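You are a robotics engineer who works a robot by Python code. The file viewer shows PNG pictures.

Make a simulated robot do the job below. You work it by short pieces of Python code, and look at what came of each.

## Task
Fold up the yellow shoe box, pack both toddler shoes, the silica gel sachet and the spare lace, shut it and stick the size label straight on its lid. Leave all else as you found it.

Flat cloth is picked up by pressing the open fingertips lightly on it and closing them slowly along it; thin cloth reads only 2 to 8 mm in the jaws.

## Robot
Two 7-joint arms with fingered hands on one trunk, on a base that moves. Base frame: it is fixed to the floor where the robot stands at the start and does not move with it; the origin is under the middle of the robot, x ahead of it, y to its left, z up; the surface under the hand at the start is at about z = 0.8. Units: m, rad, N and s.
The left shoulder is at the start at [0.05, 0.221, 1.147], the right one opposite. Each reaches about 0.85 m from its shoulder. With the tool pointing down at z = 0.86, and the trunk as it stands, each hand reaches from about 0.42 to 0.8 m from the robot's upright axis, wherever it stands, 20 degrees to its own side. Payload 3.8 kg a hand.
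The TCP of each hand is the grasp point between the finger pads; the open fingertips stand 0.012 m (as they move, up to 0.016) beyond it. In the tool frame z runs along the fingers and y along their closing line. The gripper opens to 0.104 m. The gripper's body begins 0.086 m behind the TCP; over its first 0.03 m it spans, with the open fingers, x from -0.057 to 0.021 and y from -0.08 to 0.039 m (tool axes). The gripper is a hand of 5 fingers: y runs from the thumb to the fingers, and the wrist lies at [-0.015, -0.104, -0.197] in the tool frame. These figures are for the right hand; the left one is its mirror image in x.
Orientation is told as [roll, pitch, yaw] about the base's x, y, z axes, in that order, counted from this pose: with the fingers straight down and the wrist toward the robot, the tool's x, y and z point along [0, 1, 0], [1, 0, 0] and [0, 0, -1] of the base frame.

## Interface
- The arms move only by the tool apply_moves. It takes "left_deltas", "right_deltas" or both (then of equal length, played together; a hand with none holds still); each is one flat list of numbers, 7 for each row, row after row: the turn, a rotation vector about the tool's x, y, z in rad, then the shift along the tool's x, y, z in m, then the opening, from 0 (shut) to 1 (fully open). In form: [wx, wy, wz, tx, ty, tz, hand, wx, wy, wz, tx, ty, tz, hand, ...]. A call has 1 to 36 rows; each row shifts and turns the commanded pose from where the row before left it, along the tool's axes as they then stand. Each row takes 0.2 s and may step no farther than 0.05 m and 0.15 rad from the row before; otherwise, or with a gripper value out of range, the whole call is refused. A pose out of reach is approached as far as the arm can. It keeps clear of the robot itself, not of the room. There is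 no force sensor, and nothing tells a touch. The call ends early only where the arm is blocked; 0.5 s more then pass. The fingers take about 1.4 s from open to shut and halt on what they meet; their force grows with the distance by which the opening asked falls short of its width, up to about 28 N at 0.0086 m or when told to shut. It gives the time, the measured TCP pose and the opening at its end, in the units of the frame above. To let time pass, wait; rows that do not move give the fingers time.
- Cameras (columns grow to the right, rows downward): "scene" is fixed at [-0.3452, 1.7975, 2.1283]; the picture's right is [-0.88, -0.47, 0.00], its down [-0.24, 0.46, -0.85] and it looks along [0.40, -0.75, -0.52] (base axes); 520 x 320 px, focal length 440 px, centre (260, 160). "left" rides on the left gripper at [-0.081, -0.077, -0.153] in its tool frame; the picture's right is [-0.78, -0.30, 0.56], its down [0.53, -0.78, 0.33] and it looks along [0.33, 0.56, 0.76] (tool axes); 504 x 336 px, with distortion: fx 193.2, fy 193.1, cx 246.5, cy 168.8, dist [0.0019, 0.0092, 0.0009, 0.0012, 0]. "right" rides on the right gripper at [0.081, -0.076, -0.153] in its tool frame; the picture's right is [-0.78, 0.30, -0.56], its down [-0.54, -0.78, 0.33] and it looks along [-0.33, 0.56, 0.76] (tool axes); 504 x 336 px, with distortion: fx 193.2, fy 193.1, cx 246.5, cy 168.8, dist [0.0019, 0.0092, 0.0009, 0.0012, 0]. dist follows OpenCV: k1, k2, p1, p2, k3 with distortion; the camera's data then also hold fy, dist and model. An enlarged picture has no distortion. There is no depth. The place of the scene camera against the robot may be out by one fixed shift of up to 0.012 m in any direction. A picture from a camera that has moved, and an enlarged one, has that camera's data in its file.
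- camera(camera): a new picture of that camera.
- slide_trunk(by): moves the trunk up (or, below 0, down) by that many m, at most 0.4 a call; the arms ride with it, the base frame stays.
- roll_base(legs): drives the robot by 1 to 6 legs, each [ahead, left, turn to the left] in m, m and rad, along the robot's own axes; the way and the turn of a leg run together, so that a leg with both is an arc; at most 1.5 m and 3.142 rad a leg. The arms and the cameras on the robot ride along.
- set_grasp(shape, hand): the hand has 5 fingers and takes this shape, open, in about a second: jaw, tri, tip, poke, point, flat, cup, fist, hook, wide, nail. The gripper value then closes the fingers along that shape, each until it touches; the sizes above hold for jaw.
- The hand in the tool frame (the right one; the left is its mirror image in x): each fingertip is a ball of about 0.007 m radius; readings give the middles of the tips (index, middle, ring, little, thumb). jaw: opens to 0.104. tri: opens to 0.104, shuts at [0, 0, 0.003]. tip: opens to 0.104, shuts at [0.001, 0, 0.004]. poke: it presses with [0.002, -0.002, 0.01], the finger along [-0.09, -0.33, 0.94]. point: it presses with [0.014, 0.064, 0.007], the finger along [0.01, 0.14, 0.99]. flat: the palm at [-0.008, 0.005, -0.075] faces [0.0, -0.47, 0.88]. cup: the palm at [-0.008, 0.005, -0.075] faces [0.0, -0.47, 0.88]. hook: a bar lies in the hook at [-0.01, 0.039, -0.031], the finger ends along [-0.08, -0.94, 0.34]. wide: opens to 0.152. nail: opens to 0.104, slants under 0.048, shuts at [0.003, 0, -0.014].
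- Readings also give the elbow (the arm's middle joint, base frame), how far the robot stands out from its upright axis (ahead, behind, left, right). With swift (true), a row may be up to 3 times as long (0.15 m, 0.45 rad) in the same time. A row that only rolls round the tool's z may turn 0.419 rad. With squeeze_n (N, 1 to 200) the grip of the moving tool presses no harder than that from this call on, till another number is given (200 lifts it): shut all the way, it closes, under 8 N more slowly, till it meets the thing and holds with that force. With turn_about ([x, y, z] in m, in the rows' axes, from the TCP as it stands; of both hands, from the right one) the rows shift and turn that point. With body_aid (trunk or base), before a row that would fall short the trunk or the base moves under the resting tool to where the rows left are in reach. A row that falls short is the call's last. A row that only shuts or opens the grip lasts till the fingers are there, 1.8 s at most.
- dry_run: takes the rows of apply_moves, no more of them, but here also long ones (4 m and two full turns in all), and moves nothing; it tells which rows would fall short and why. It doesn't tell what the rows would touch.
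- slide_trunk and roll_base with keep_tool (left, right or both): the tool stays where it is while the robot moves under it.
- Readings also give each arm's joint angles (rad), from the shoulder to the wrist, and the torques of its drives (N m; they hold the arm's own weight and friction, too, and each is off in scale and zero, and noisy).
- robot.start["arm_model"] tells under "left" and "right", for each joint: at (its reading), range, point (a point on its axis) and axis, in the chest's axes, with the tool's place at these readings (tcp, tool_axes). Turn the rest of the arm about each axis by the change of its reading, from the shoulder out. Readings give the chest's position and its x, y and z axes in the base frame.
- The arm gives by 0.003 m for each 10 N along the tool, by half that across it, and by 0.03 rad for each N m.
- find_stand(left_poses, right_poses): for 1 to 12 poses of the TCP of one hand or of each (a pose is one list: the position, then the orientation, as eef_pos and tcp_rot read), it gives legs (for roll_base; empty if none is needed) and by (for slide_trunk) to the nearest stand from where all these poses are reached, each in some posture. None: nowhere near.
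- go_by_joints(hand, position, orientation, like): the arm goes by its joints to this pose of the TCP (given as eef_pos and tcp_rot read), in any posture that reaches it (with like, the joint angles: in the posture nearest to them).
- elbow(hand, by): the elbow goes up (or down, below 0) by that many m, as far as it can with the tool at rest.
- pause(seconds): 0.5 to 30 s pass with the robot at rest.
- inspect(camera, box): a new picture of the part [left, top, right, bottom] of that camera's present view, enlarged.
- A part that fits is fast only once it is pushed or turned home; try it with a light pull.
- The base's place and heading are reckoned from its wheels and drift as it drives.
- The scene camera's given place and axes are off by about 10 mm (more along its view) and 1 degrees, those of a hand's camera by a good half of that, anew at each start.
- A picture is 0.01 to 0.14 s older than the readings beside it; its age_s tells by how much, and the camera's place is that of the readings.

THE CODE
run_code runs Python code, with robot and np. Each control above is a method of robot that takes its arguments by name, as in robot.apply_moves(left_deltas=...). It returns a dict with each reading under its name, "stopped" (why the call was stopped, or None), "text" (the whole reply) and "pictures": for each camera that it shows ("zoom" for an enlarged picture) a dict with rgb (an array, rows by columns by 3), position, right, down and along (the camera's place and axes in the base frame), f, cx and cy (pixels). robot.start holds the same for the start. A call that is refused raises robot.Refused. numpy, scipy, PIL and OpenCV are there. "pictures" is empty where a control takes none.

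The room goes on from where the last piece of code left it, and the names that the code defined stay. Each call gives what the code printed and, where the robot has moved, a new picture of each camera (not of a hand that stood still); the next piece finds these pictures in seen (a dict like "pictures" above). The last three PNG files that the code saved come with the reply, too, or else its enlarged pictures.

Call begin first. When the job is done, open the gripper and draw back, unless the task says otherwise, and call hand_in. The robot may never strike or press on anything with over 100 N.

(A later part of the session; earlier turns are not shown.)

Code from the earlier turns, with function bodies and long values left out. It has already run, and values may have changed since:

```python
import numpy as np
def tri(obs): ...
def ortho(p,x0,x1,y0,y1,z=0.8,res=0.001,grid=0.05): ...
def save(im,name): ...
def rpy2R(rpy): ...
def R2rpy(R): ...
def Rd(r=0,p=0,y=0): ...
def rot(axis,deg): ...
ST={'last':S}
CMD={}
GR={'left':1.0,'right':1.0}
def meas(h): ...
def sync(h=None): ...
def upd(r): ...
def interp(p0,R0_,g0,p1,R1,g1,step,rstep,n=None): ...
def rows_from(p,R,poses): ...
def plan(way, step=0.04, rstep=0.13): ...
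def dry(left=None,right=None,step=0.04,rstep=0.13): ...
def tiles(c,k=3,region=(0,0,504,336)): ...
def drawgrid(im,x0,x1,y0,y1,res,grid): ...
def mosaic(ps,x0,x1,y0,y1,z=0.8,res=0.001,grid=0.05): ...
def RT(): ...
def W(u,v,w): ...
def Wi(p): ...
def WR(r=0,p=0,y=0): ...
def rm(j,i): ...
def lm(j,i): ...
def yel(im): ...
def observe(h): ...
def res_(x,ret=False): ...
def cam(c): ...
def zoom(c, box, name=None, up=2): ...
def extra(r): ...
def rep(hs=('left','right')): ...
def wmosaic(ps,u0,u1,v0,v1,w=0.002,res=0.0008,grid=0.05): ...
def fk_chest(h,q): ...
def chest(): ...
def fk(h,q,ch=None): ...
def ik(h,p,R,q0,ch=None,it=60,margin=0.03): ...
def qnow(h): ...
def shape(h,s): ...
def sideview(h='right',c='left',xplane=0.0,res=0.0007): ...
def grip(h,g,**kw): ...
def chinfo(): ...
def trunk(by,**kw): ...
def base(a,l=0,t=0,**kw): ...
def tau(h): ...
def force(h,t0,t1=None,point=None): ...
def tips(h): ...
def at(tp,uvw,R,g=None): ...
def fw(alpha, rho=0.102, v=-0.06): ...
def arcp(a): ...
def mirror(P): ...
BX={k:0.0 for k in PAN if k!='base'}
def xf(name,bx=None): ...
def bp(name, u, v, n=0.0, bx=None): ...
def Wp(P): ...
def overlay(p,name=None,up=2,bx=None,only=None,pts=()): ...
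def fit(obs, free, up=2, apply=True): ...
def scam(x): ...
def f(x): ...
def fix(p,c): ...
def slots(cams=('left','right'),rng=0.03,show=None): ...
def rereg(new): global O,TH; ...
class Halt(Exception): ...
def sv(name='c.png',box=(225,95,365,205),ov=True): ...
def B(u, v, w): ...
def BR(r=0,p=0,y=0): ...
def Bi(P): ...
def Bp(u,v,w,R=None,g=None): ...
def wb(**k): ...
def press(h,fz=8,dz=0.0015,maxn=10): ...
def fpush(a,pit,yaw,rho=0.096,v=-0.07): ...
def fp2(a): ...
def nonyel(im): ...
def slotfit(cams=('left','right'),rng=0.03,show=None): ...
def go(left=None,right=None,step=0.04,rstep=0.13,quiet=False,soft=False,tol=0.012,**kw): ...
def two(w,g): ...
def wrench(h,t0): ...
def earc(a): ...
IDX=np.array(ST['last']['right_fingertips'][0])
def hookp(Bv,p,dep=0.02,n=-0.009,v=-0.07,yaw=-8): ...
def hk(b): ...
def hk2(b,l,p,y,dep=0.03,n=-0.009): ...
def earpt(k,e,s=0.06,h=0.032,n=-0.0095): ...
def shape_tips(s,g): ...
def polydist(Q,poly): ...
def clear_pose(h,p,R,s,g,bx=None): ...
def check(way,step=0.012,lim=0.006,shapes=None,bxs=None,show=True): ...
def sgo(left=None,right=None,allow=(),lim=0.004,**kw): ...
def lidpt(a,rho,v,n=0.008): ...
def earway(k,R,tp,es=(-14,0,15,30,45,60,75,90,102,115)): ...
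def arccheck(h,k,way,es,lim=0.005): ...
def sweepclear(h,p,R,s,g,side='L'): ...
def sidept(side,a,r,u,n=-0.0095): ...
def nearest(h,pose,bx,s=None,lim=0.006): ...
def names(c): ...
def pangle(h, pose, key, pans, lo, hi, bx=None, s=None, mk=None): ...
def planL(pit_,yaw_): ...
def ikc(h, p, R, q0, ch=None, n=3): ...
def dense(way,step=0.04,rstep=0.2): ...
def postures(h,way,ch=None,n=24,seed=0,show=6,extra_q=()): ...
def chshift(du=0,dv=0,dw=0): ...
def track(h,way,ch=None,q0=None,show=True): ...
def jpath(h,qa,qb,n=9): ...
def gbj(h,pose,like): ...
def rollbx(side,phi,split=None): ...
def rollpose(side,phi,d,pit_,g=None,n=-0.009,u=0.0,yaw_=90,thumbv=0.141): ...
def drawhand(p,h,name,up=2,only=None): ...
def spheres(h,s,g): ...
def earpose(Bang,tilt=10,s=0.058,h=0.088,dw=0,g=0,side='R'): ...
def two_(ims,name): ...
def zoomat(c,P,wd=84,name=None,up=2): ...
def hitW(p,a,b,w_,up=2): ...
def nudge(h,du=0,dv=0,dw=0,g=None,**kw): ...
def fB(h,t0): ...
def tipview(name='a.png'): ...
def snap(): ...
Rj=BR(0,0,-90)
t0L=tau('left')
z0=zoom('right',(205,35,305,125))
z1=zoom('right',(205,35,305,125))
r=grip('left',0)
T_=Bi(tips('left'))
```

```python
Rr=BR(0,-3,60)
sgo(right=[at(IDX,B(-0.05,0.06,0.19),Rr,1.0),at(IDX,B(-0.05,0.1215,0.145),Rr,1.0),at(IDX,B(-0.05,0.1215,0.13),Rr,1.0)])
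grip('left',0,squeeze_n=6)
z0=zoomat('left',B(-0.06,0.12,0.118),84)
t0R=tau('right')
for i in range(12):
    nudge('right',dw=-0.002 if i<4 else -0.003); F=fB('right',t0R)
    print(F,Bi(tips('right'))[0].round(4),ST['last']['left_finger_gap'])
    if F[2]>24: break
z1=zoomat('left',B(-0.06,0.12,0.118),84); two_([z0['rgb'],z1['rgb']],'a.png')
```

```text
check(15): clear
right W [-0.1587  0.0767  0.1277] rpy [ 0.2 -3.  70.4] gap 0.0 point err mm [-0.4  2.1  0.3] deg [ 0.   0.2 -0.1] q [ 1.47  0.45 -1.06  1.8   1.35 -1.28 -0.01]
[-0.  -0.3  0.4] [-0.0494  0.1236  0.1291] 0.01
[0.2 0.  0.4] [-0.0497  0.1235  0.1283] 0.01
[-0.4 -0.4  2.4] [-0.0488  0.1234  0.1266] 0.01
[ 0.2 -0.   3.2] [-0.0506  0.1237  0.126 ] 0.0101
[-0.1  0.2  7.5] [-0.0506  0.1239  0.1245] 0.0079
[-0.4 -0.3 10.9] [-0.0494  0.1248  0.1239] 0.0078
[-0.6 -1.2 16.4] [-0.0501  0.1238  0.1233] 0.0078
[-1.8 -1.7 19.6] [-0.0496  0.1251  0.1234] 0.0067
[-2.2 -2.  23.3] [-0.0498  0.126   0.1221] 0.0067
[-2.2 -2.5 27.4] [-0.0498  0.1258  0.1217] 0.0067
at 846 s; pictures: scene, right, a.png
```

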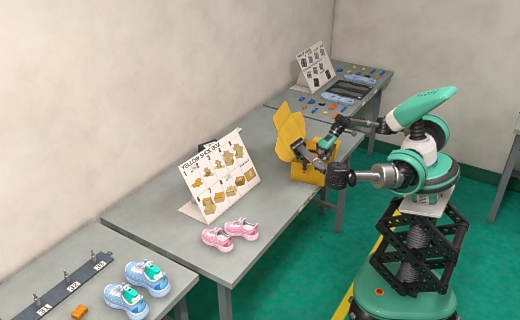

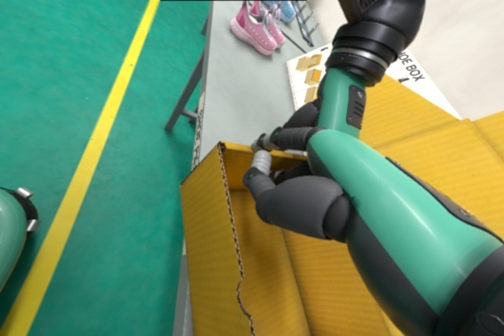

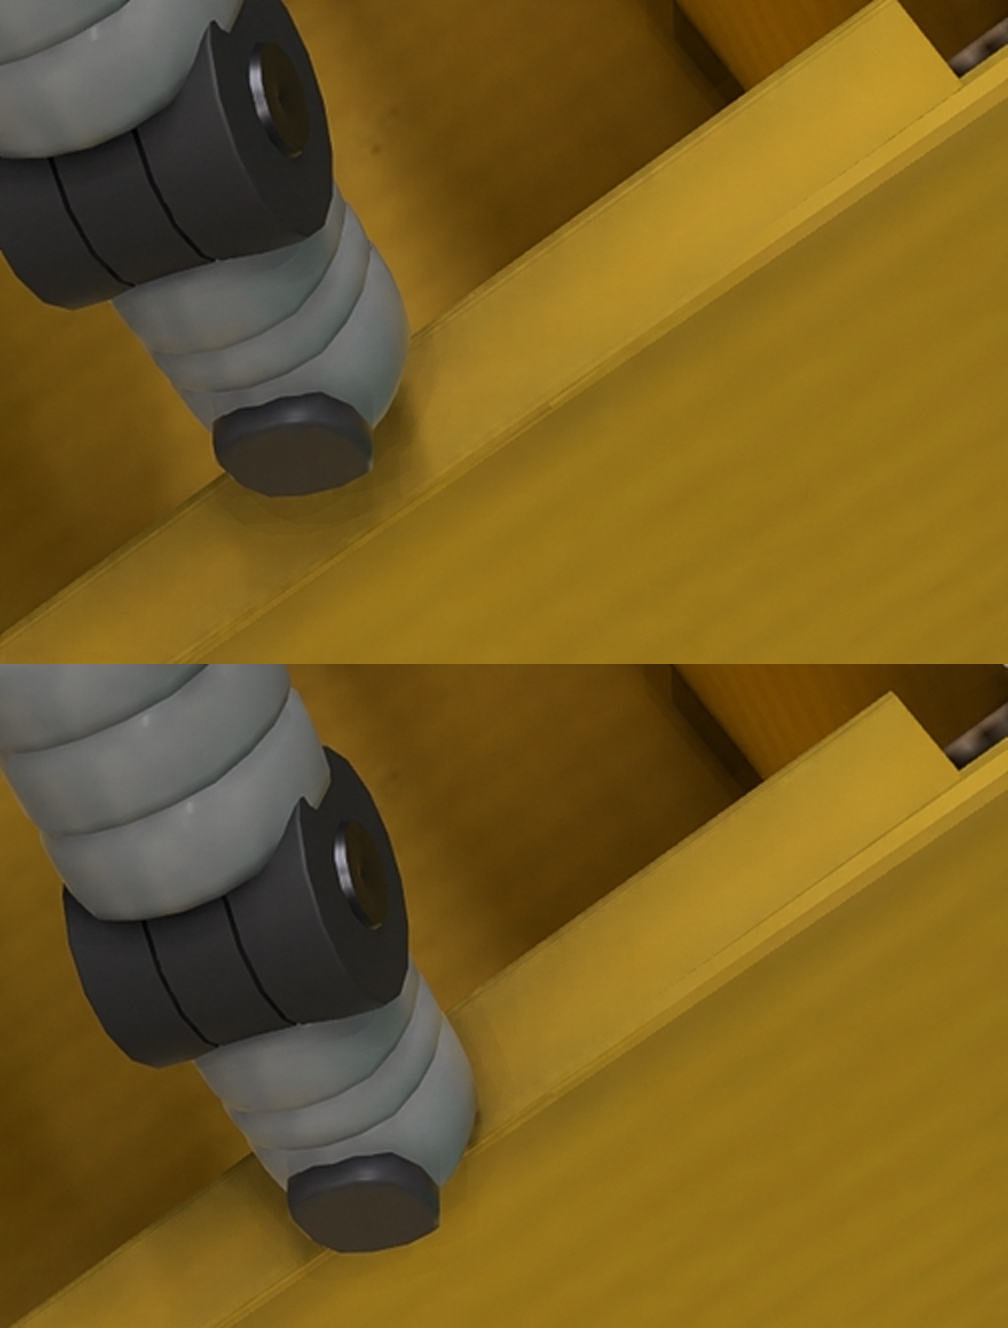

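```python
za=zoomat('right',B(-0.085,0.125,0.114),50)
nudge('right',dw=0.026,step=0.01); nudge('right',dv=-0.0045); print(Bi(tips('right'))[0].round(4))
t0R=tau('right')
for i in range(12):
    nudge('right',dw=-0.003); F=fB('right',t0R)
    print(F,Bi(tips('right'))[0].round(4),ST['last']['left_finger_gap'])
    if F[2]>24 or Bi(tips('right'))[0][2]<0.117: break
zb=zoomat('right',B(-0.085,0.125,0.114),50); two_([za['rgb'],zb['rgb']],'a.png'); zoomat('left',B(-0.06,0.12,0.118),100,'b.png');
```

```text
[-0.0509  0.1169  0.1313]
[-0.8 -0.2  0.7] [-0.0504  0.1183  0.1287] 0.0079
[-0.3 -0.1  0.8] [-0.0488  0.1194  0.1261] 0.0079
[-1.  -1.   3.7] [-0.0491  0.1188  0.1245] 0.0079
[-1.1 -2.1  8.3] [-0.0501  0.118   0.1241] 0.0079
[-1.3 -2.3 11.2] [-0.0519  0.1188  0.124 ] 0.0079
[-1.8 -3.4 15.7] [-0.0487  0.1205  0.1226] 0.0079
[-2.5 -3.3 19.3] [-0.0497  0.1209  0.1218] 0.0073
[-2.7 -3.1 24.5] [-0.0494  0.1216  0.1232] 0.0072
at 853 s; pictures: scene, right, a.png, b.png
```

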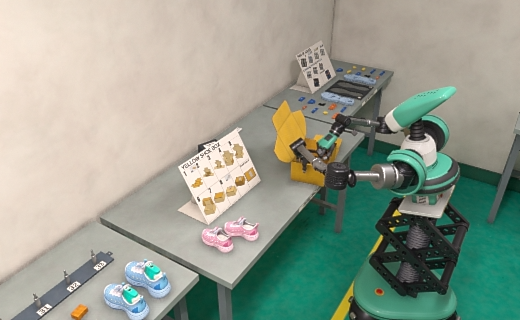

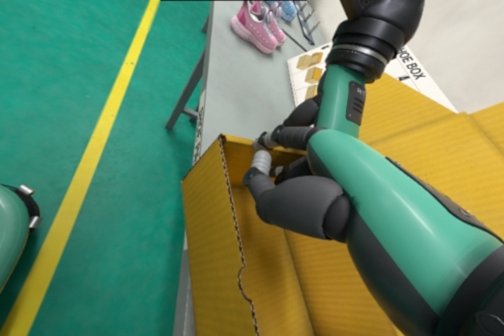

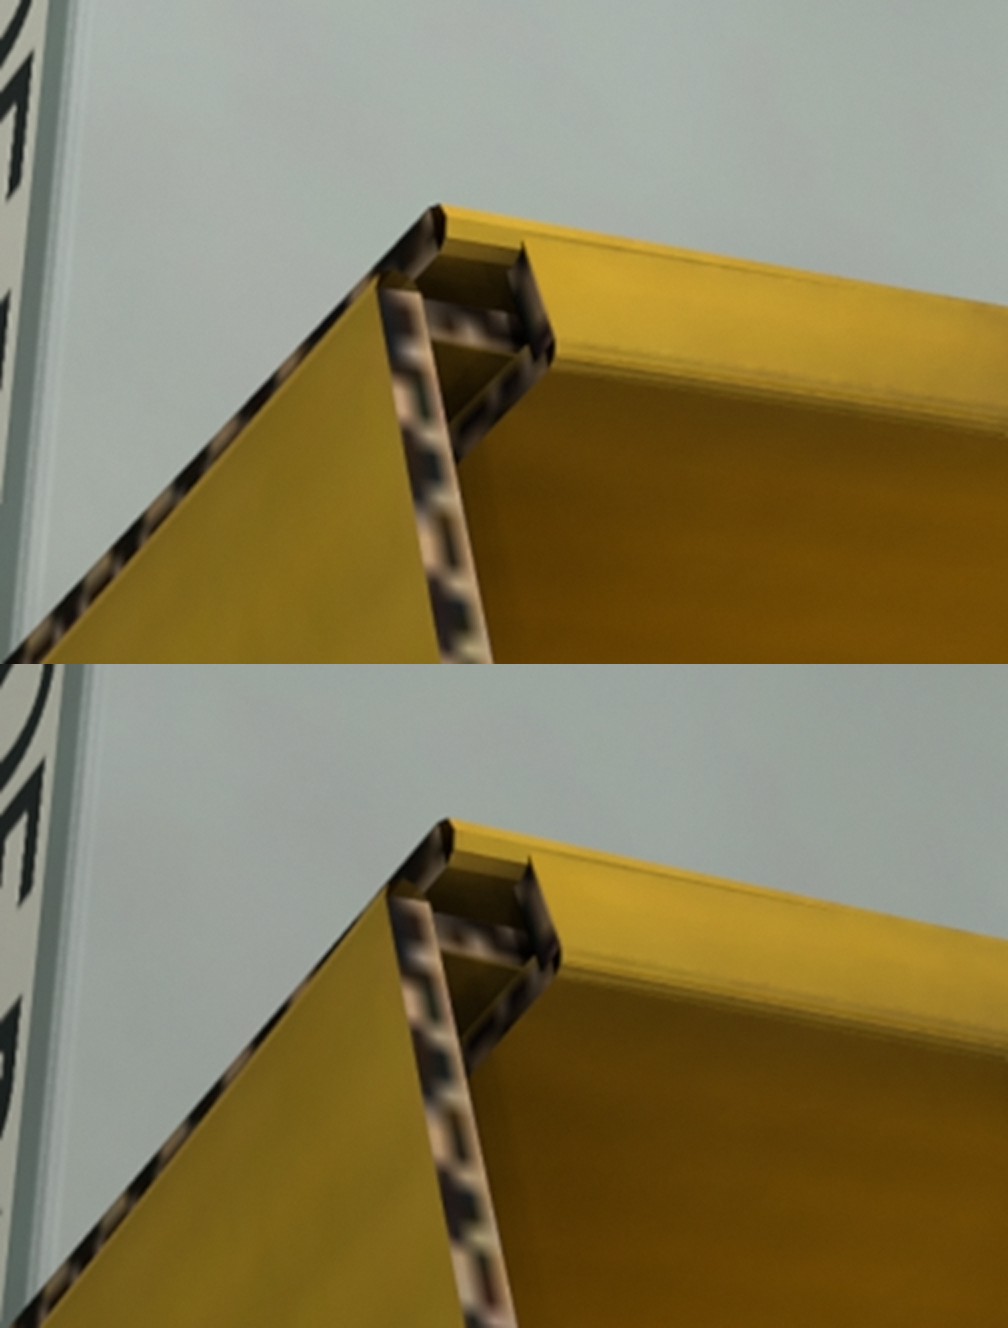

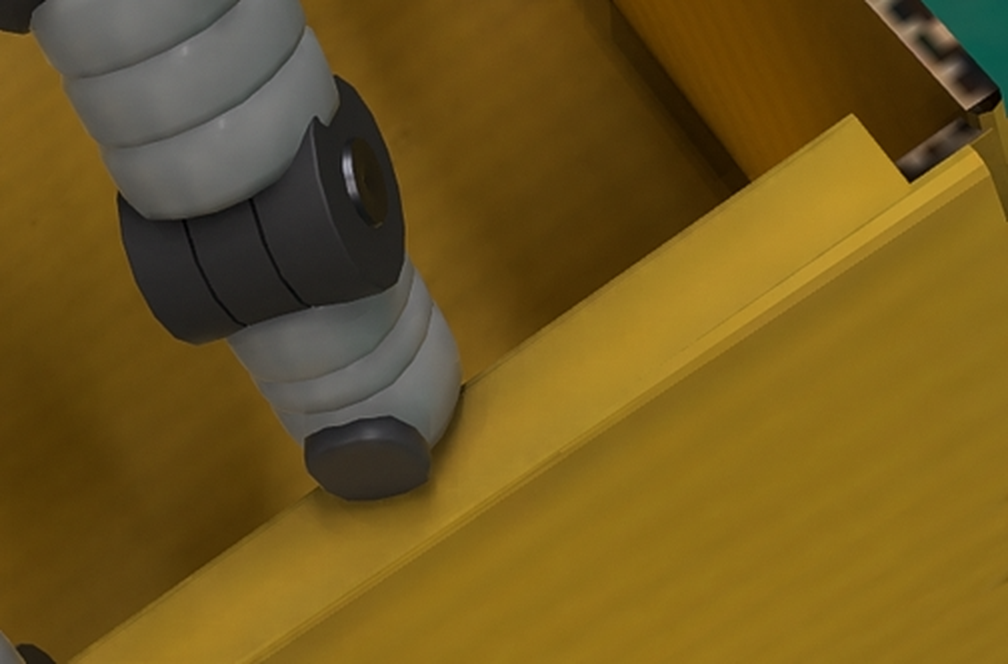

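```python
zs=[]
for k in range(3):
    upd(robot.pause(seconds=15)); F=fB('right',t0R)
    print(F,Bi(tips('right'))[0].round(4),ST['last']['left_finger_gap'])
    zs.append(zoomat('right',B(-0.085,0.125,0.114),42)['rgb'])
    if F[2]<23 and k<2: nudge('right',dw=-0.002)
zs.append(zoomat('left',B(-0.06,0.12,0.118),100)['rgb'])
save(np.vstack([np.hstack(zs[:2]),np.hstack(zs[2:])]),'a.png')
```

```text
[-0.7 -2.9 27. ] [-0.0502  0.1196  0.1235] 0.0069
[-2.2 -2.4 27.2] [-0.0505  0.1196  0.1234] 0.0061
[-2.2 -2.3 26.9] [-0.0505  0.1197  0.1234] 0.007
at 898 s; pictures: scene, right, a.png
```

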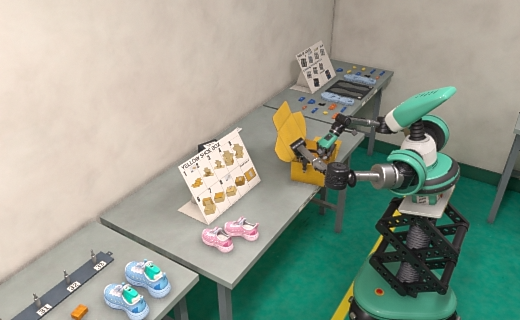

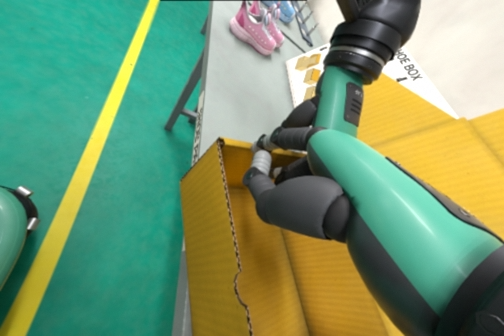

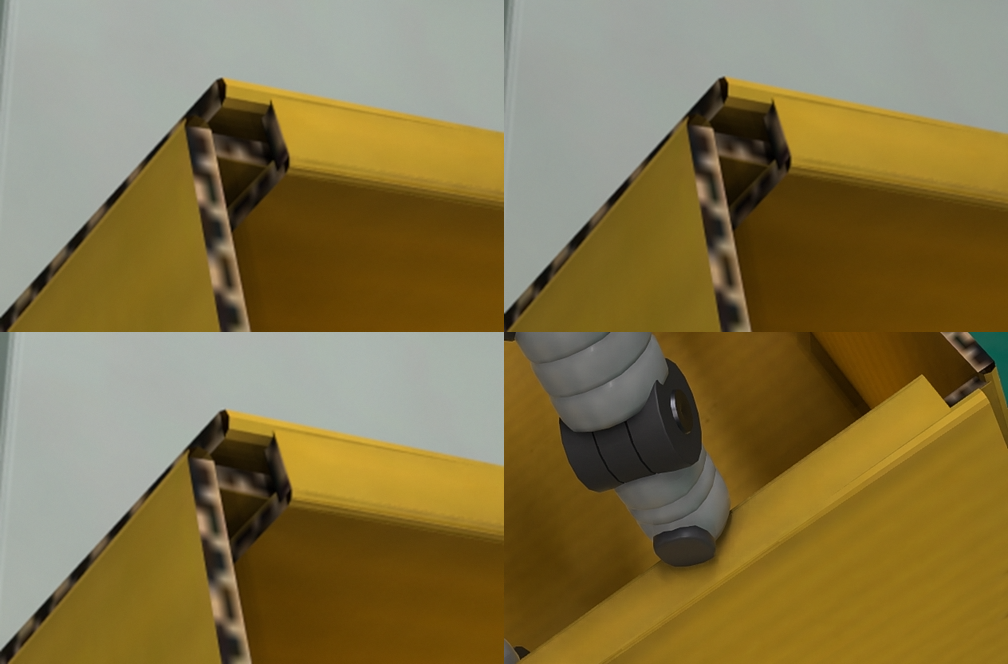

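```python
nudge('right',dw=0.03,step=0.01)
go(right=at(IDX,B(-0.04,0.06,0.19),Rr,1.0),quiet=True)
sgo(right=Bp(0.005,-0.03,0.17,BR(0,0,60),1.0))
z0=zoomat('right',B(-0.02,0.122,0.01),100)
grip('left',0.45); upd(robot.pause(seconds=2))
z1=zoomat('right',B(-0.02,0.122,0.01),100); two_([z0['rgb'],z1['rgb']],'a.png')
```

```text
check(7): clear
right W [-0.0674 -0.0005  0.169 ] rpy [ 0.6  0.1 70.5] gap 0.0001 point err mm [ 0.9  0.1 -1. ] deg [0.1 0.6 0. ] q [ 1.59  0.44 -0.97  1.42  1.51 -1.43 -0.33]
at 905 s; pictures: scene, right, left, a.png
```

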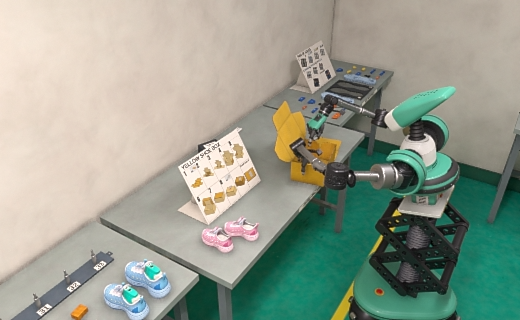

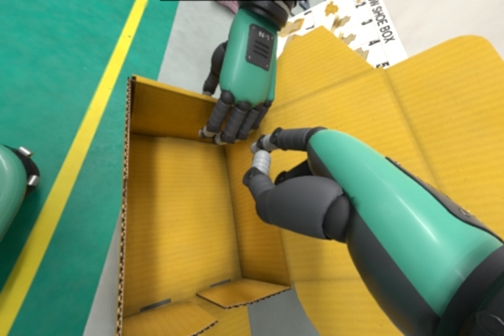

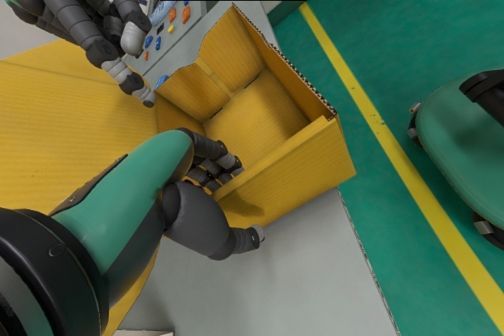

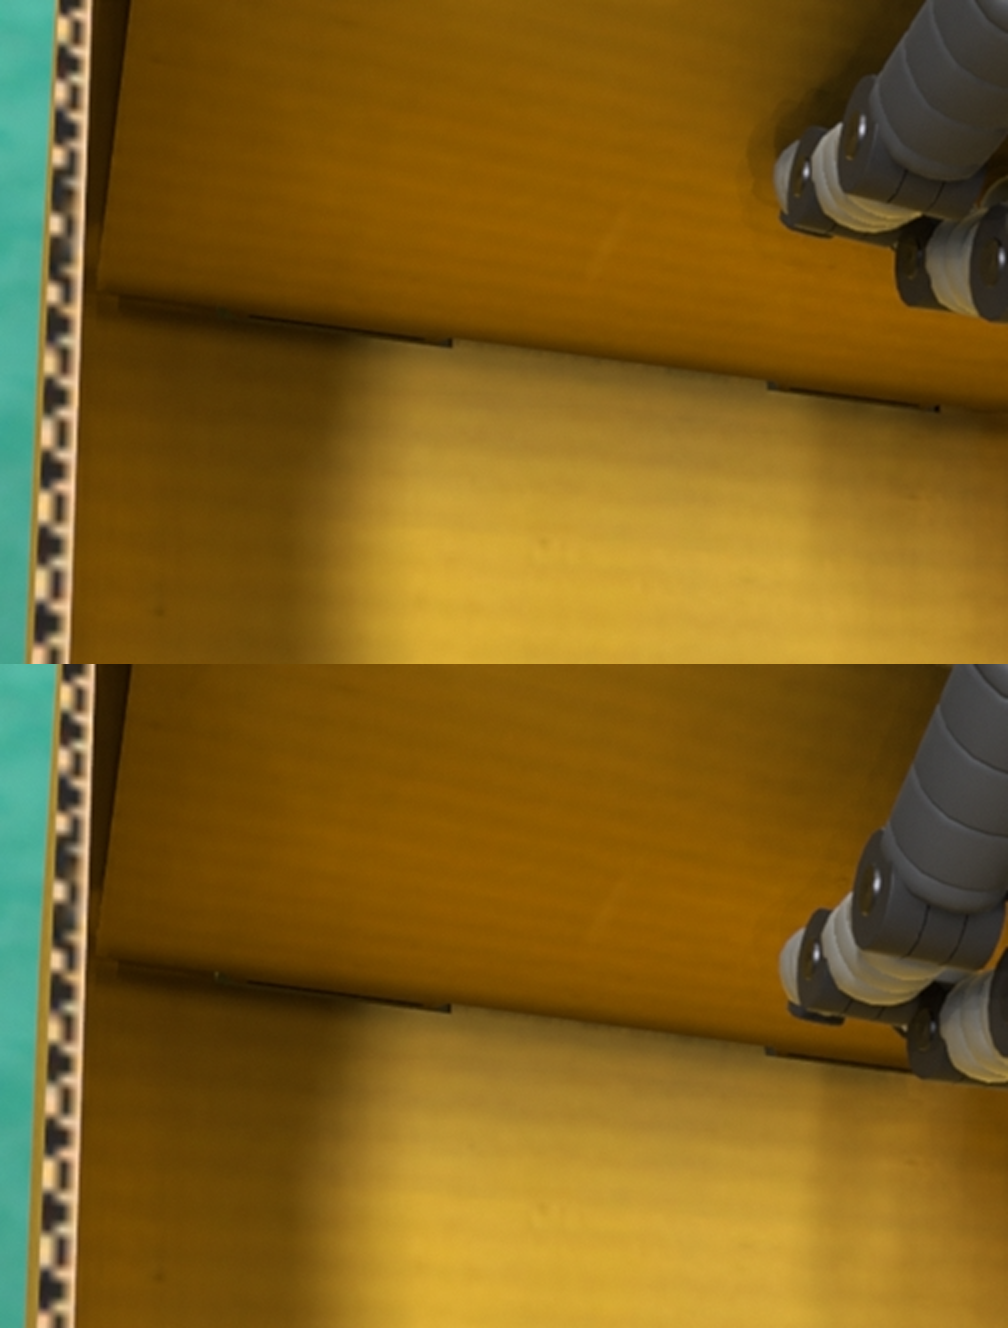

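```python
BX.update(sL=90,rL=88,iL=92,B=89.5)
go(left=Bp(0.0,0.1255,0.083,Rj,0.45),quiet=True)
grip('left',0,squeeze_n=20); grip('left',0)
sgo(right=earpose(90,tilt=15,dw=0.09,g=1.0)); shape('right','tip')
go(right=earpose(90,tilt=15,dw=0.06,g=0.45),quiet=True)
pr=cam('right'); overlay(pr,'r.png'); sv('c.png',(275,110,375,200));
```

```text
check(9): clear
right W [-0.0296 -0.0893  0.1788] rpy [-15.   -0.5 100.8] gap 0.0001 point err mm [-0.9 -0.4 -0.2] deg [0.4 0.1 0.3] q [ 1.6   0.52 -0.88  1.24  1.68 -1.55 -1.17]
at 911 s; pictures: scene, right, left, r.png, c.png
```

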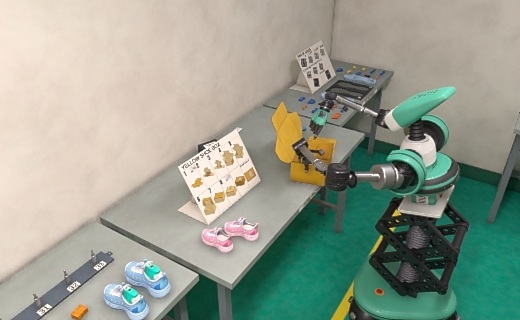

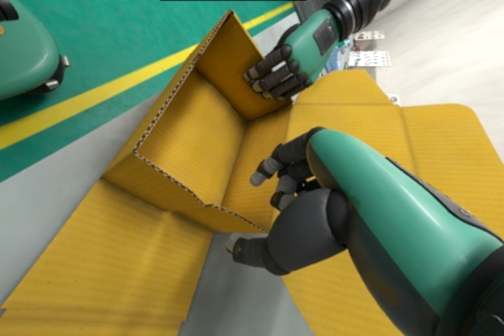

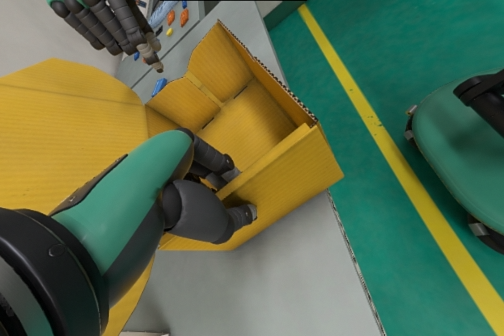

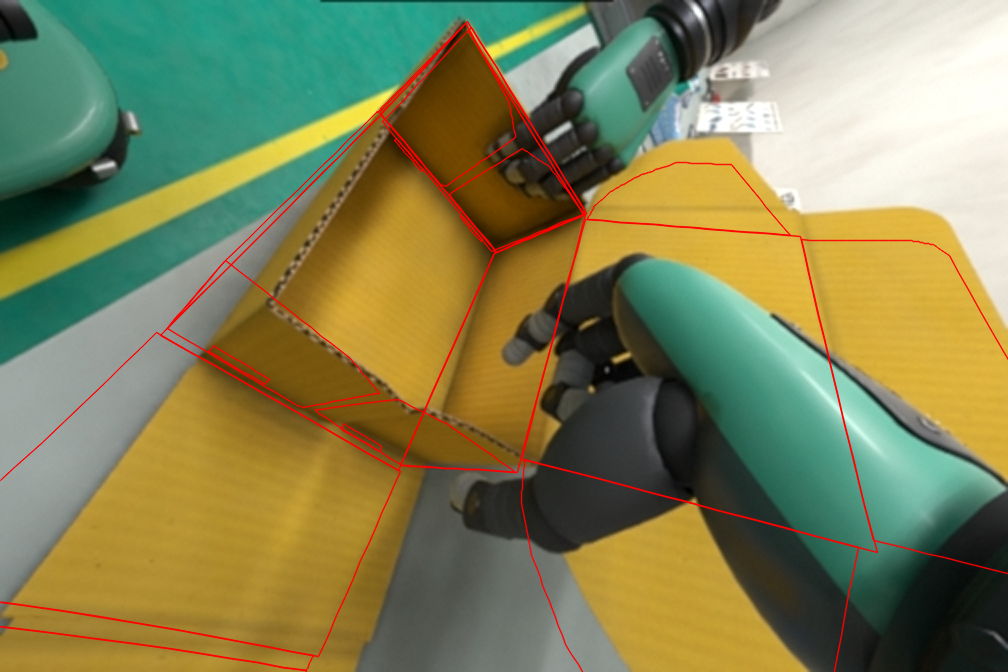

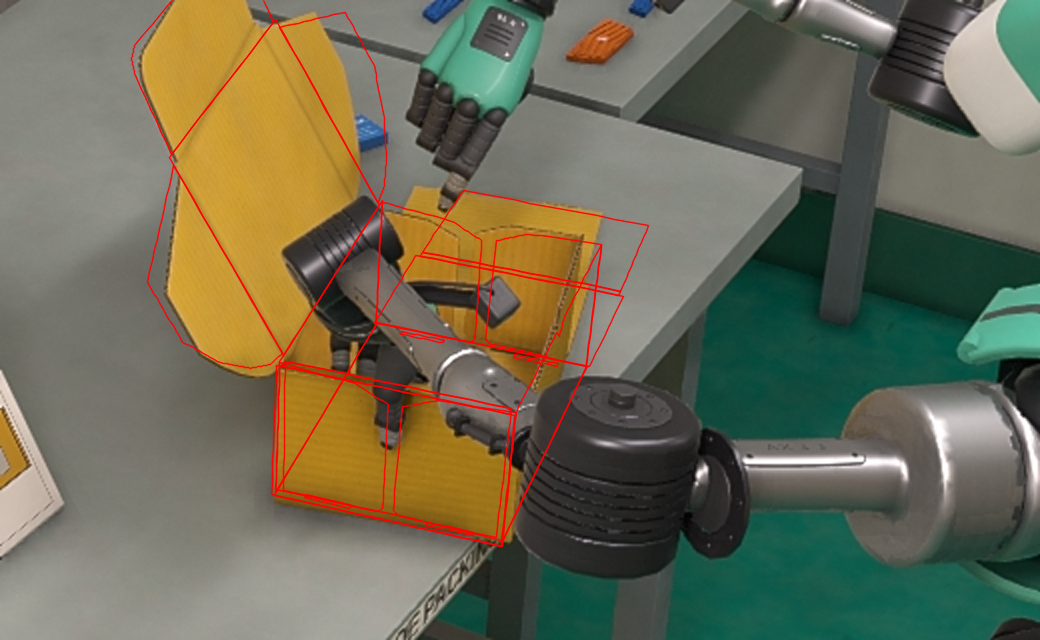

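```python
fit([(pr,'F',-0.2,-0.125,273,305),(pr,'base',-0.088,-0.129,203,356),(pr,'F',-0.2,0.125,462,21),(pr,'base',0.088,-0.129,421,480),(pr,'sR',0.088,-0.243,373,640),(pr,'sR',-0.088,-0.243,8,622)],['u','v','th'])
overlay(pr,'r0.png')
sgo(right=[earpose(89.5,tilt=15,dw=0.05,g=0.5),earpose(89.5,tilt=15,g=0.5)],lim=0.001)
grip('right',0,squeeze_n=20); grip('right',0)
def movebox(u,v,th,hs=('left','right'),n=6,dw=0,run=True):
    p0_=W(BX['u'],BX['v'],0); way={h:[] for h in hs}
    for t in np.linspace(0,1,n+1)[1:]:
        Q=rot([0,0,1],(th-BX['th'])*t); c=W(BX['u']+(u-BX['u'])*t,BX['v']+(v-BX['v'])*t,dw*t)
        for h in hs: way[h].append((c+Q@(CMD[h][0]-p0_),Q@CMD[h][1],GR[h]))
    r=dry(**way)
    if run and 'every row is in reach' in r['text']:
        go(**way,step=0.012,rstep=0.04); BX.update(u=u,v=v,th=th)
    return way
movebox(-0.081,-0.002,-10.5)
pr=cam('right'); overlay(pr,'r.png'); sv('c.png',(265,100,385,210));
```

```text
{'u': -0.0685, 'v': 0.033, 'th': 15.9373} res mm [  2.    3.4  -5.5   6.2   0.1   3.4   4.7 -10.   -1.4   0.8  -1.5  -3.2]
check(8): clear
right W [-0.0073 -0.0774  0.0876] rpy [-14.5  -0.2 105.9] gap 0.0501 tip err mm [-0.5  0.9 -1.9] deg [ 0.2  0.1 -0.1] q [ 1.51  0.44 -0.95  1.07  1.67 -1.48 -1.4 ]
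every row is in reach
left fingertips at the last pose, as now bent (base frame): [[0.377, 0.018, 0.878], [0.394, 0.013, 0.878], [0.41, 0.008, 0.881], [0.423, 0.003, 0.895], [0.39, 0.034, 0.879]]
right fingertips at the last pose, as now bent (base frame): [[0.353, -0.218, 0.885], [0.346, -0.224, 0.947], [0.359, -0.231, 0.957], [0.368, -0.233, 0.966], [0.351, -0.229, 0.886]]
left W [-0.058   0.1183  0.0829] rpy [  -0.3   -0.5 -106.1] gap 0.0033 jaw err mm [-0.1 -0.4 -0.1] deg [-0.3  0.5 -0.2] q [ 1.91  0.55 -1.74  1.09 -0.79  1.38  1.75]
right W [-0.0751 -0.1287  0.0891] rpy [-14.4  -0.1  79.3] gap 0.0002 tip err mm [ 0.2  0.4 -0.4] deg [ 0.1  0.1 -0.2] q [ 1.31  0.84 -0.88  1.74  1.51 -1.25 -0.74]
at 919 s; pictures: scene, right, left, r0.png, r.png, c.png
```

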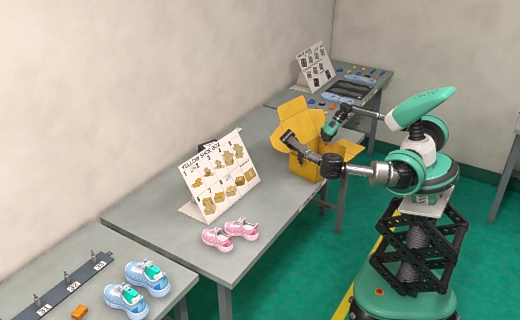

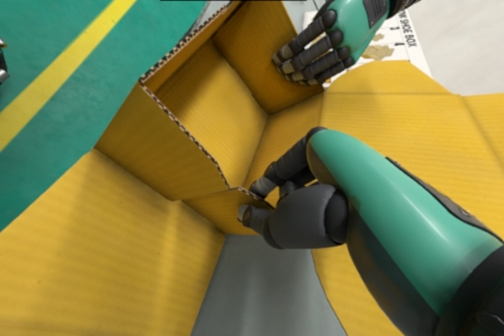

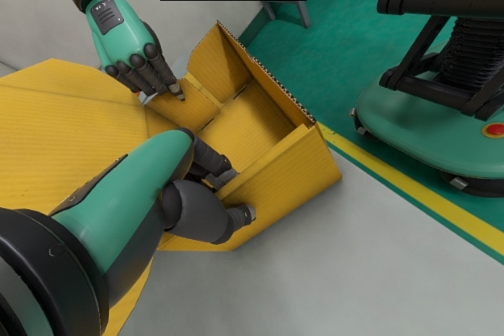

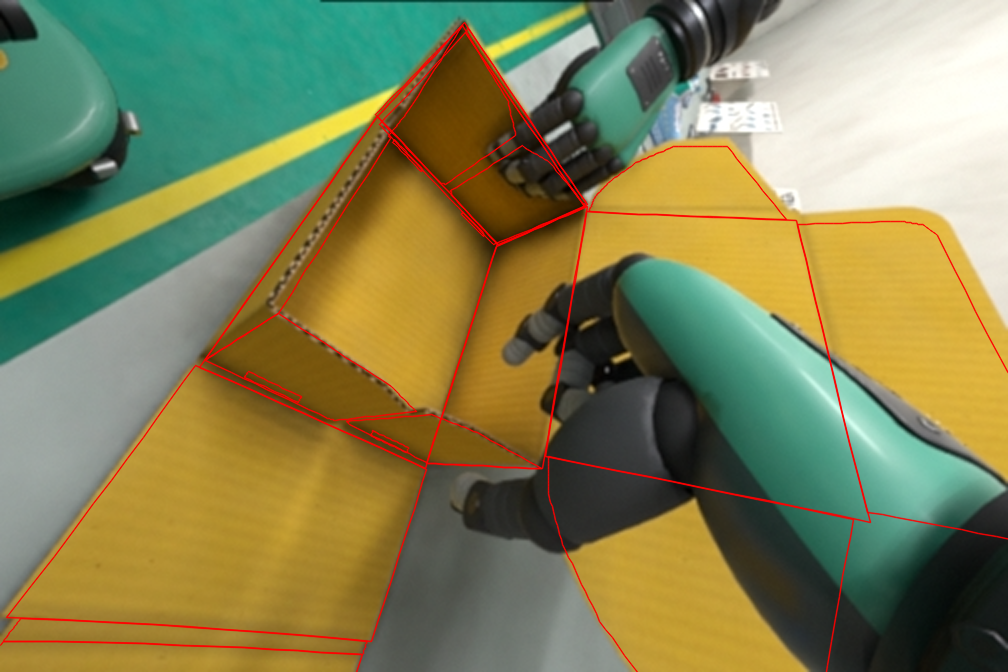

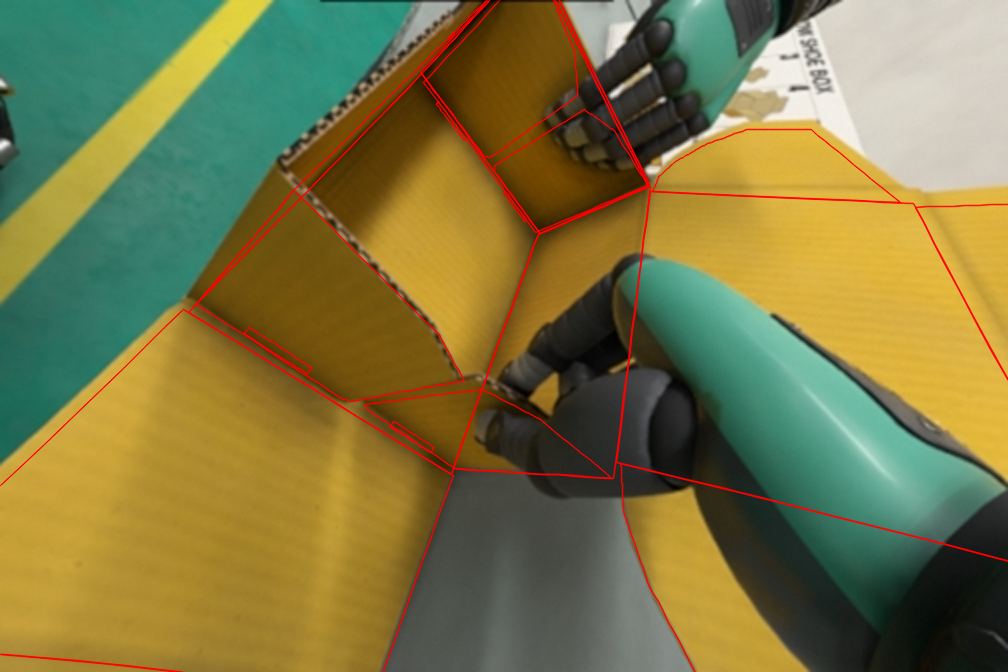

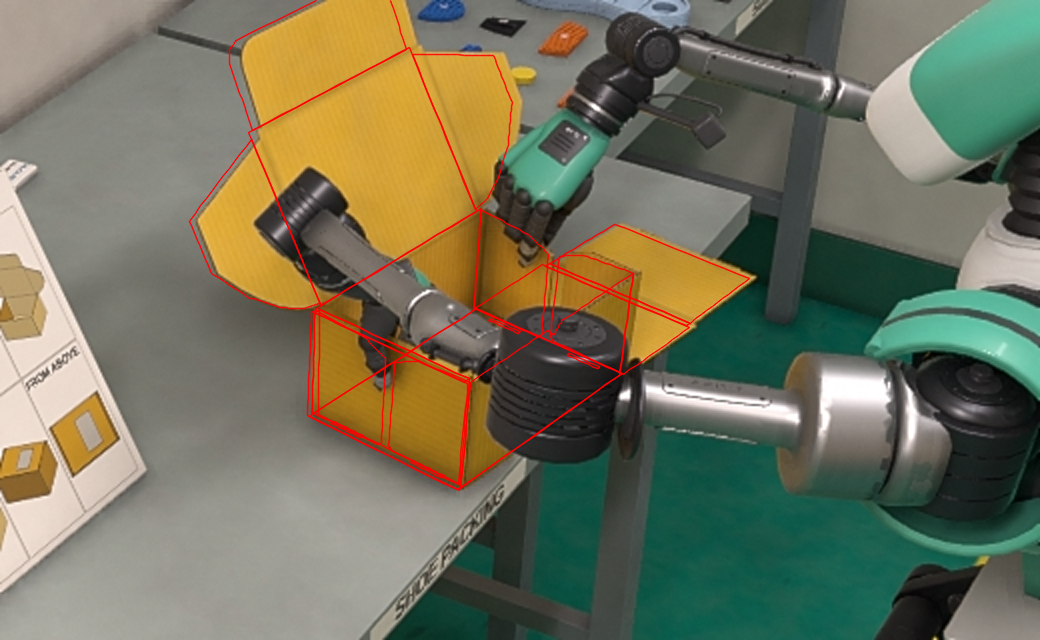

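```python
fit([(pr,'F',-0.2,-0.125,284,163),(pr,'base',-0.088,-0.129,184,303),(pr,'base',0.088,-0.129,450,470),(pr,'lid',0.372,0.117,922,190),(pr,'base',0.086,0.121,538,227)],['u','v','th','F','lid'])
nudge('right',dw=-0.003)
grip('left',0.5,squeeze_n=200)
LHo=BR(0,-0.7,-35)
wl=[Bp(0,0.1255,0.15,BR(0,0,-90),0.5),Bp(0,0.06,0.16,BR(0,-0.7,-45),0.88),Bp(0,0.05,0.10,LHo,0.88),Bp(0,0.05,0.018,LHo,0.88)]
r=dry(left=wl); assert 'every row is in reach' in r['text']
sgo(left=wl,allow=('base',),lim=0.002)
press('left',fz=14)
pl=cam('left'); overlay(pl,'l.png'); pr=cam('right'); overlay(pr,'r.png');
```

```text
{'u': -0.0825, 'v': 0.0016, 'th': -10.5065, 'F': 87.4151, 'lid': -29.1648} res mm [-0.7  0.8 -0.5 -1.6  1.5 -0.6 -2.8 -2.2 -1.7  6.4]
every row is in reach
left fingertips at the last pose, as now bent (base frame): [[0.383, -0.072, 0.814], [0.396, -0.061, 0.814], [0.408, -0.05, 0.818], [0.421, -0.042, 0.83], [0.344, -0.017, 0.814]]
check(29): clear
left W [-0.0731  0.0535  0.0179] rpy [ -0.3  -0.5 -45.5] gap 0.0922 jaw err mm [ 0.4  2.7 -0.1] deg [-0.1  0.3  0. ] q [ 0.86  0.22 -0.45  1.72 -2.49  1.52  2.97]
left press 8 F [ 0.2  1.  14.1] lag mm 7.7 tips w [0.0109 0.0109 0.0157 0.0317 0.0112] TCP [0.0001 0.0498 0.0137]
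at 930 s; pictures: scene, left, l.png, r.png
```

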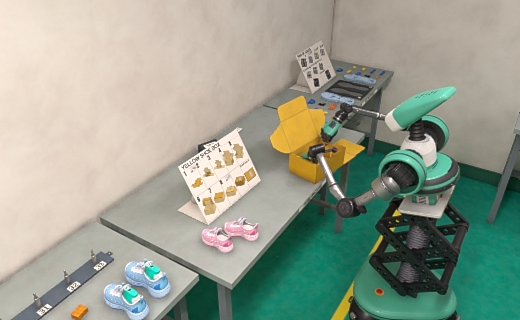

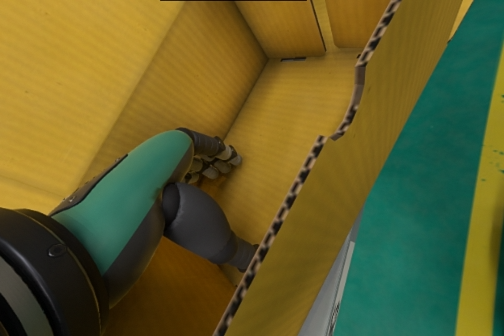

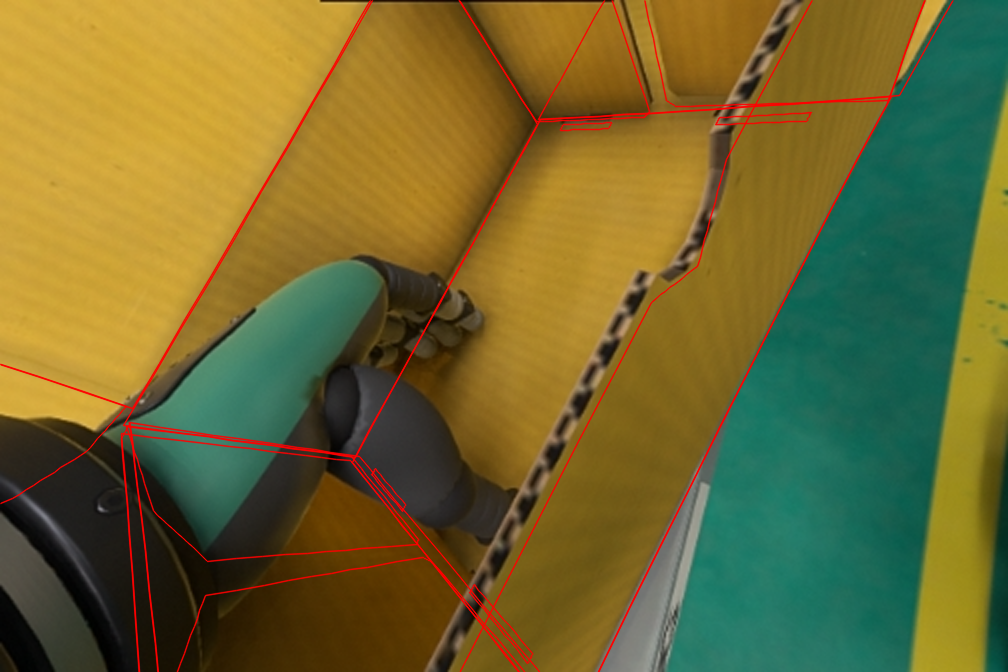

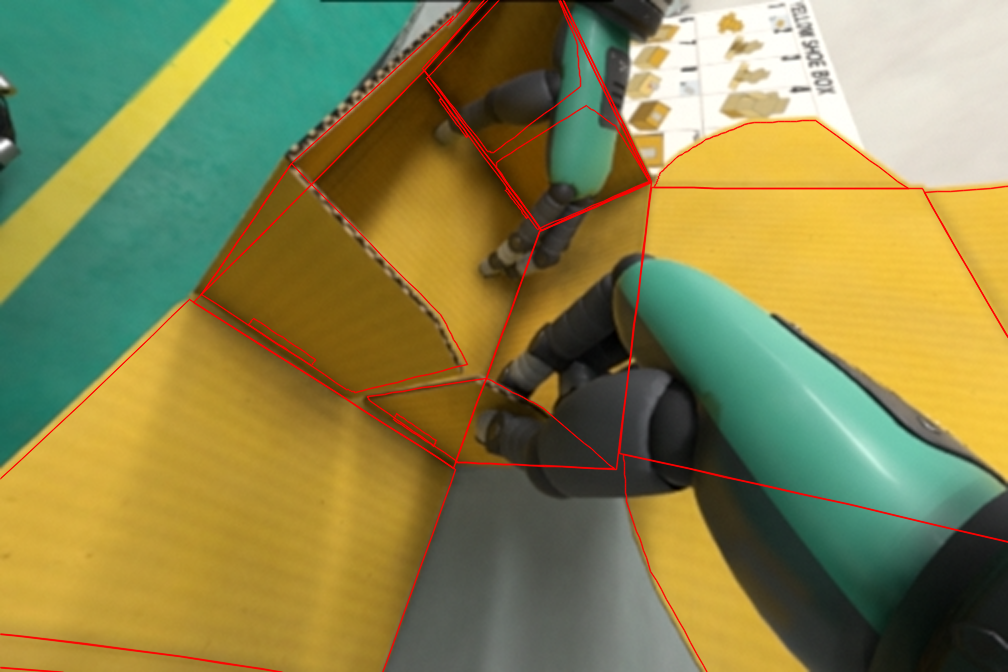

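```python
nudge('right',dw=0.003); grip('right',0.45)
sgo(right=[earpose(90,tilt=15,dw=0.07,g=0.45),Bp(-0.03,-0.2,0.2,BR(0,-10,85),0.5)],lim=0.0)
shape('right','point')
Pf=at(IDX,(-0.23,-0.36,0.25),WR(0,-30,60),1.0)
sgo(right=Pf)
Ra=BR(0,-55,25)
pre=[at(IDX,B(-0.125,-0.26,0.0),Ra,1.0),at(IDX,B(-0.115,-0.245,-0.03),Ra,1.0)]
w=[at(IDX,B(-0.065,-0.245,-0.03),Ra,1.0),at(IDX,B(-0.065,-0.235,0.0),Ra,1.0),at(IDX,B(-0.062,-0.232,0.015),Ra,1.0),at(IDX,B(-0.055,-0.23,0.025),Ra,1.0),at(IDX,B(-0.05,-0.21,0.05),Ra,1.0),at(IDX,B(-0.045,-0.19,0.075),Ra,1.0),
   at(IDX,B(-0.03,-0.165,0.088),BR(0,-45,45),1.0),at(IDX,B(0.0,-0.148,0.095),BR(0,-40,70),1.0),at(IDX,B(0.0,-0.139,0.095),BR(0,-40,80),1.0)]
dry(right=pre+w)
res=postures('right',[Pf]+pre+w)
sv('c.png',(265,100,385,210));
```

```text
check(15): clear
right W [-0.148  -0.1888  0.2   ] rpy [  0.1 -10.3  74.6] gap 0.0517 tip err mm [0.5 0.7 0. ] deg [ 0.3 -0.   0.1] q [ 1.34  1.08 -0.67  1.78  1.96 -1.42 -0.63]
check(21): clear
right W [-0.247  -0.4134  0.218 ] rpy [  0.1 -30.1  60.1] gap 0.0 point err mm [-1.3  0.8 -1.2] deg [0.1 0.  0.1] q [ 1.34  1.94 -1.07  1.69  2.88 -1.3  -1.4 ]
right hand would fall short: row 7, 8, 9, 10, 11, 15, 16 (row 7: joint 2, 3 at its end (1 is at the shoulder); short by 0.028 m and 0.07 rad; another posture of the arm reaches the last pose; with body_aid the robot looks for a place from which the rows are in reach)
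right fingertips at the last pose, as now bent (base frame): [[0.319, -0.227, 0.895], [0.303, -0.318, 0.894], [0.315, -0.331, 0.896], [0.325, -0.337, 0.9], [0.298, -0.263, 0.895]]
err 0.000 margin 0.12 j4 [ 0.09  1.08  0.85  1.69  2.18 -1.66 -0.89] -> [ 0.54  0.92 -0.26  1.67  2.17 -1.04 -1.24] elbow [-0.57 -0.48  0.15]
err 0.000 margin 0.12 j4 [-0.26  1.19  1.03  1.69  2.34 -1.54 -1.  ] -> [ 0.54  0.92 -0.26  1.67  2.17 -1.04 -1.24] elbow [-0.6  -0.49  0.19]
err 0.000 margin 0.12 j4 [ 1.17  1.98 -0.97  1.69 -0.18  1.28  1.67] -> [ 1.22  1.27 -1.24  1.67 -0.3   0.8   1.49] elbow [-0.64 -0.49  0.34]
err 0.000 margin 0.12 j4 [-0.51  1.23  1.18  1.69 -0.71  1.47  2.08] -> [ 0.75  1.15 -0.64  1.67 -0.64  0.88  1.71] elbow [-0.62 -0.49  0.21]
err 0.000 margin 0.12 j3 [ 2.02  1.87 -1.53  1.69 -0.52  1.38  1.94] -> [ 1.22  1.27 -1.24  1.67 -0.3   0.8   1.49] elbow [-0.63 -0.5   0.26]
err 0.109 margin 0.03 j3 [ 2.83  0.27  2.09  1.69 -1.95 -1.89 -2.45] -> [ 2.22 -0.15  2.48  1.67 -1.22 -1.88 -2.58] elbow [-0.42 -0.31  0.5 ]
at 939 s; pictures: scene, right, c.png
```

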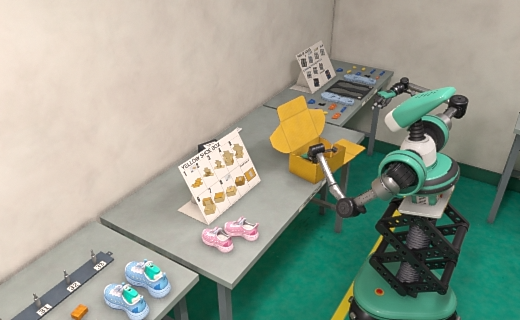

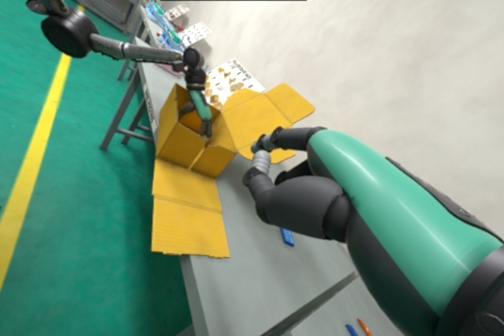

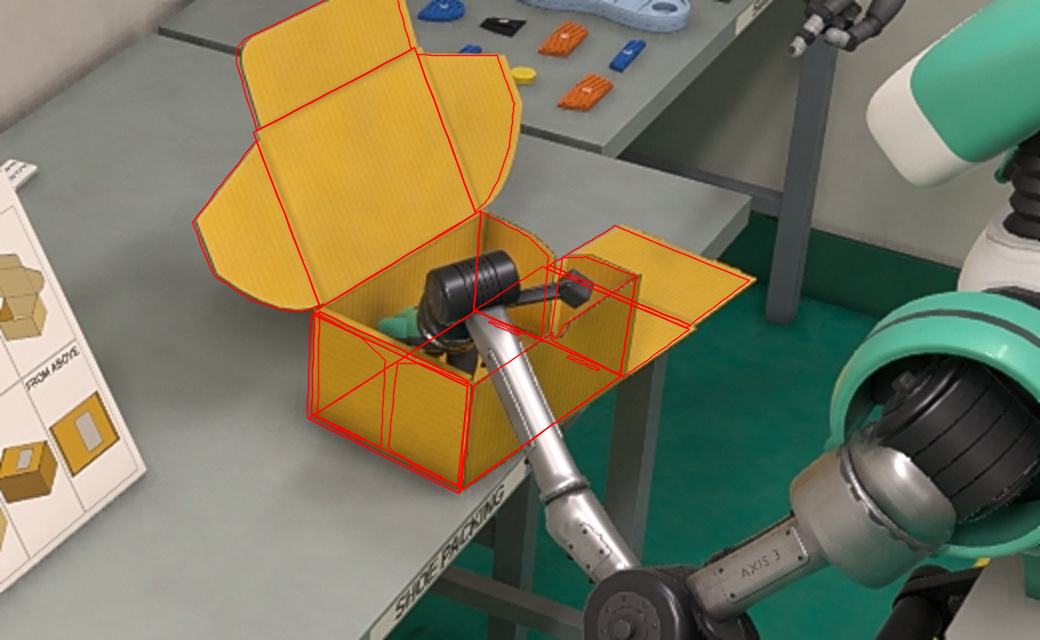

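```python
q=qnow('right').copy(); q[4]-=np.pi; q[5]*=-1; q[6]+=np.pi
jpath('right',qnow('right'),q,5)
gbj('right',Pf,q)
r=dry(right=pre+w); assert 'every row is in reach' in r['text']
overlay(cam('right'),'r0.png')
sgo(right=pre)
overlay(cam('right'),'r.png',pts=[(-0.167,v_,0) for v_ in np.arange(-0.4,-0.05,0.025)])
print([round(float(B(-0.065,-v_,0)[0]),4) for v_ in(0.245,0.235)]); rep(['left'])
```

```text
[-0.25 -0.41  0.22] wrist [-0.33 -0.59  0.34] elbow [-0.64 -0.49  0.32]
[-0.16 -0.57  0.19] wrist [-0.33 -0.59  0.34] elbow [-0.64 -0.49  0.32]
[-0.11 -0.63  0.31] wrist [-0.33 -0.59  0.34] elbow [-0.64 -0.49  0.32]
[-0.12 -0.49  0.35] wrist [-0.33 -0.59  0.34] elbow [-0.64 -0.49  0.32]
[-0.25 -0.41  0.22] wrist [-0.33 -0.59  0.34] elbow [-0.64 -0.49  0.32]
[]
right W [-0.2449 -0.4141  0.2199] rpy [  0.1 -30.4  60.1] gap 0.0 point err mm [0. 0. 0.] deg [0. 0. 0.] q [ 1.27  1.95 -1.02  1.68 -0.23  1.29  1.71]
every row is in reach
right fingertips at the last pose, as now bent (base frame): [[0.319, -0.229, 0.892], [0.302, -0.32, 0.892], [0.314, -0.333, 0.895], [0.325, -0.339, 0.898], [0.298, -0.265, 0.893]]
check(30): clear
right W [-0.2718 -0.2435 -0.0811] rpy [ -0.7 -54.9  14.7] gap 0.0 point err mm [ 0.6 -3.   0. ] deg [-0.4 -0.  -0.4] q [ 1.41  1.39 -2.52  2.14  1.61  1.36 -0.64]
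[-0.1911, -0.1893]
left W [-0.073   0.0515  0.0122] rpy [  0.2  -0.9 -45.4] gap 0.09 jaw err mm [0.4 0.7 6.2] deg [-0.  -0.3  0.1] q [ 0.85  0.22 -0.46  1.72 -2.49  1.5   2.97]
at 947 s; pictures: scene, right, r0.png, r.png
```

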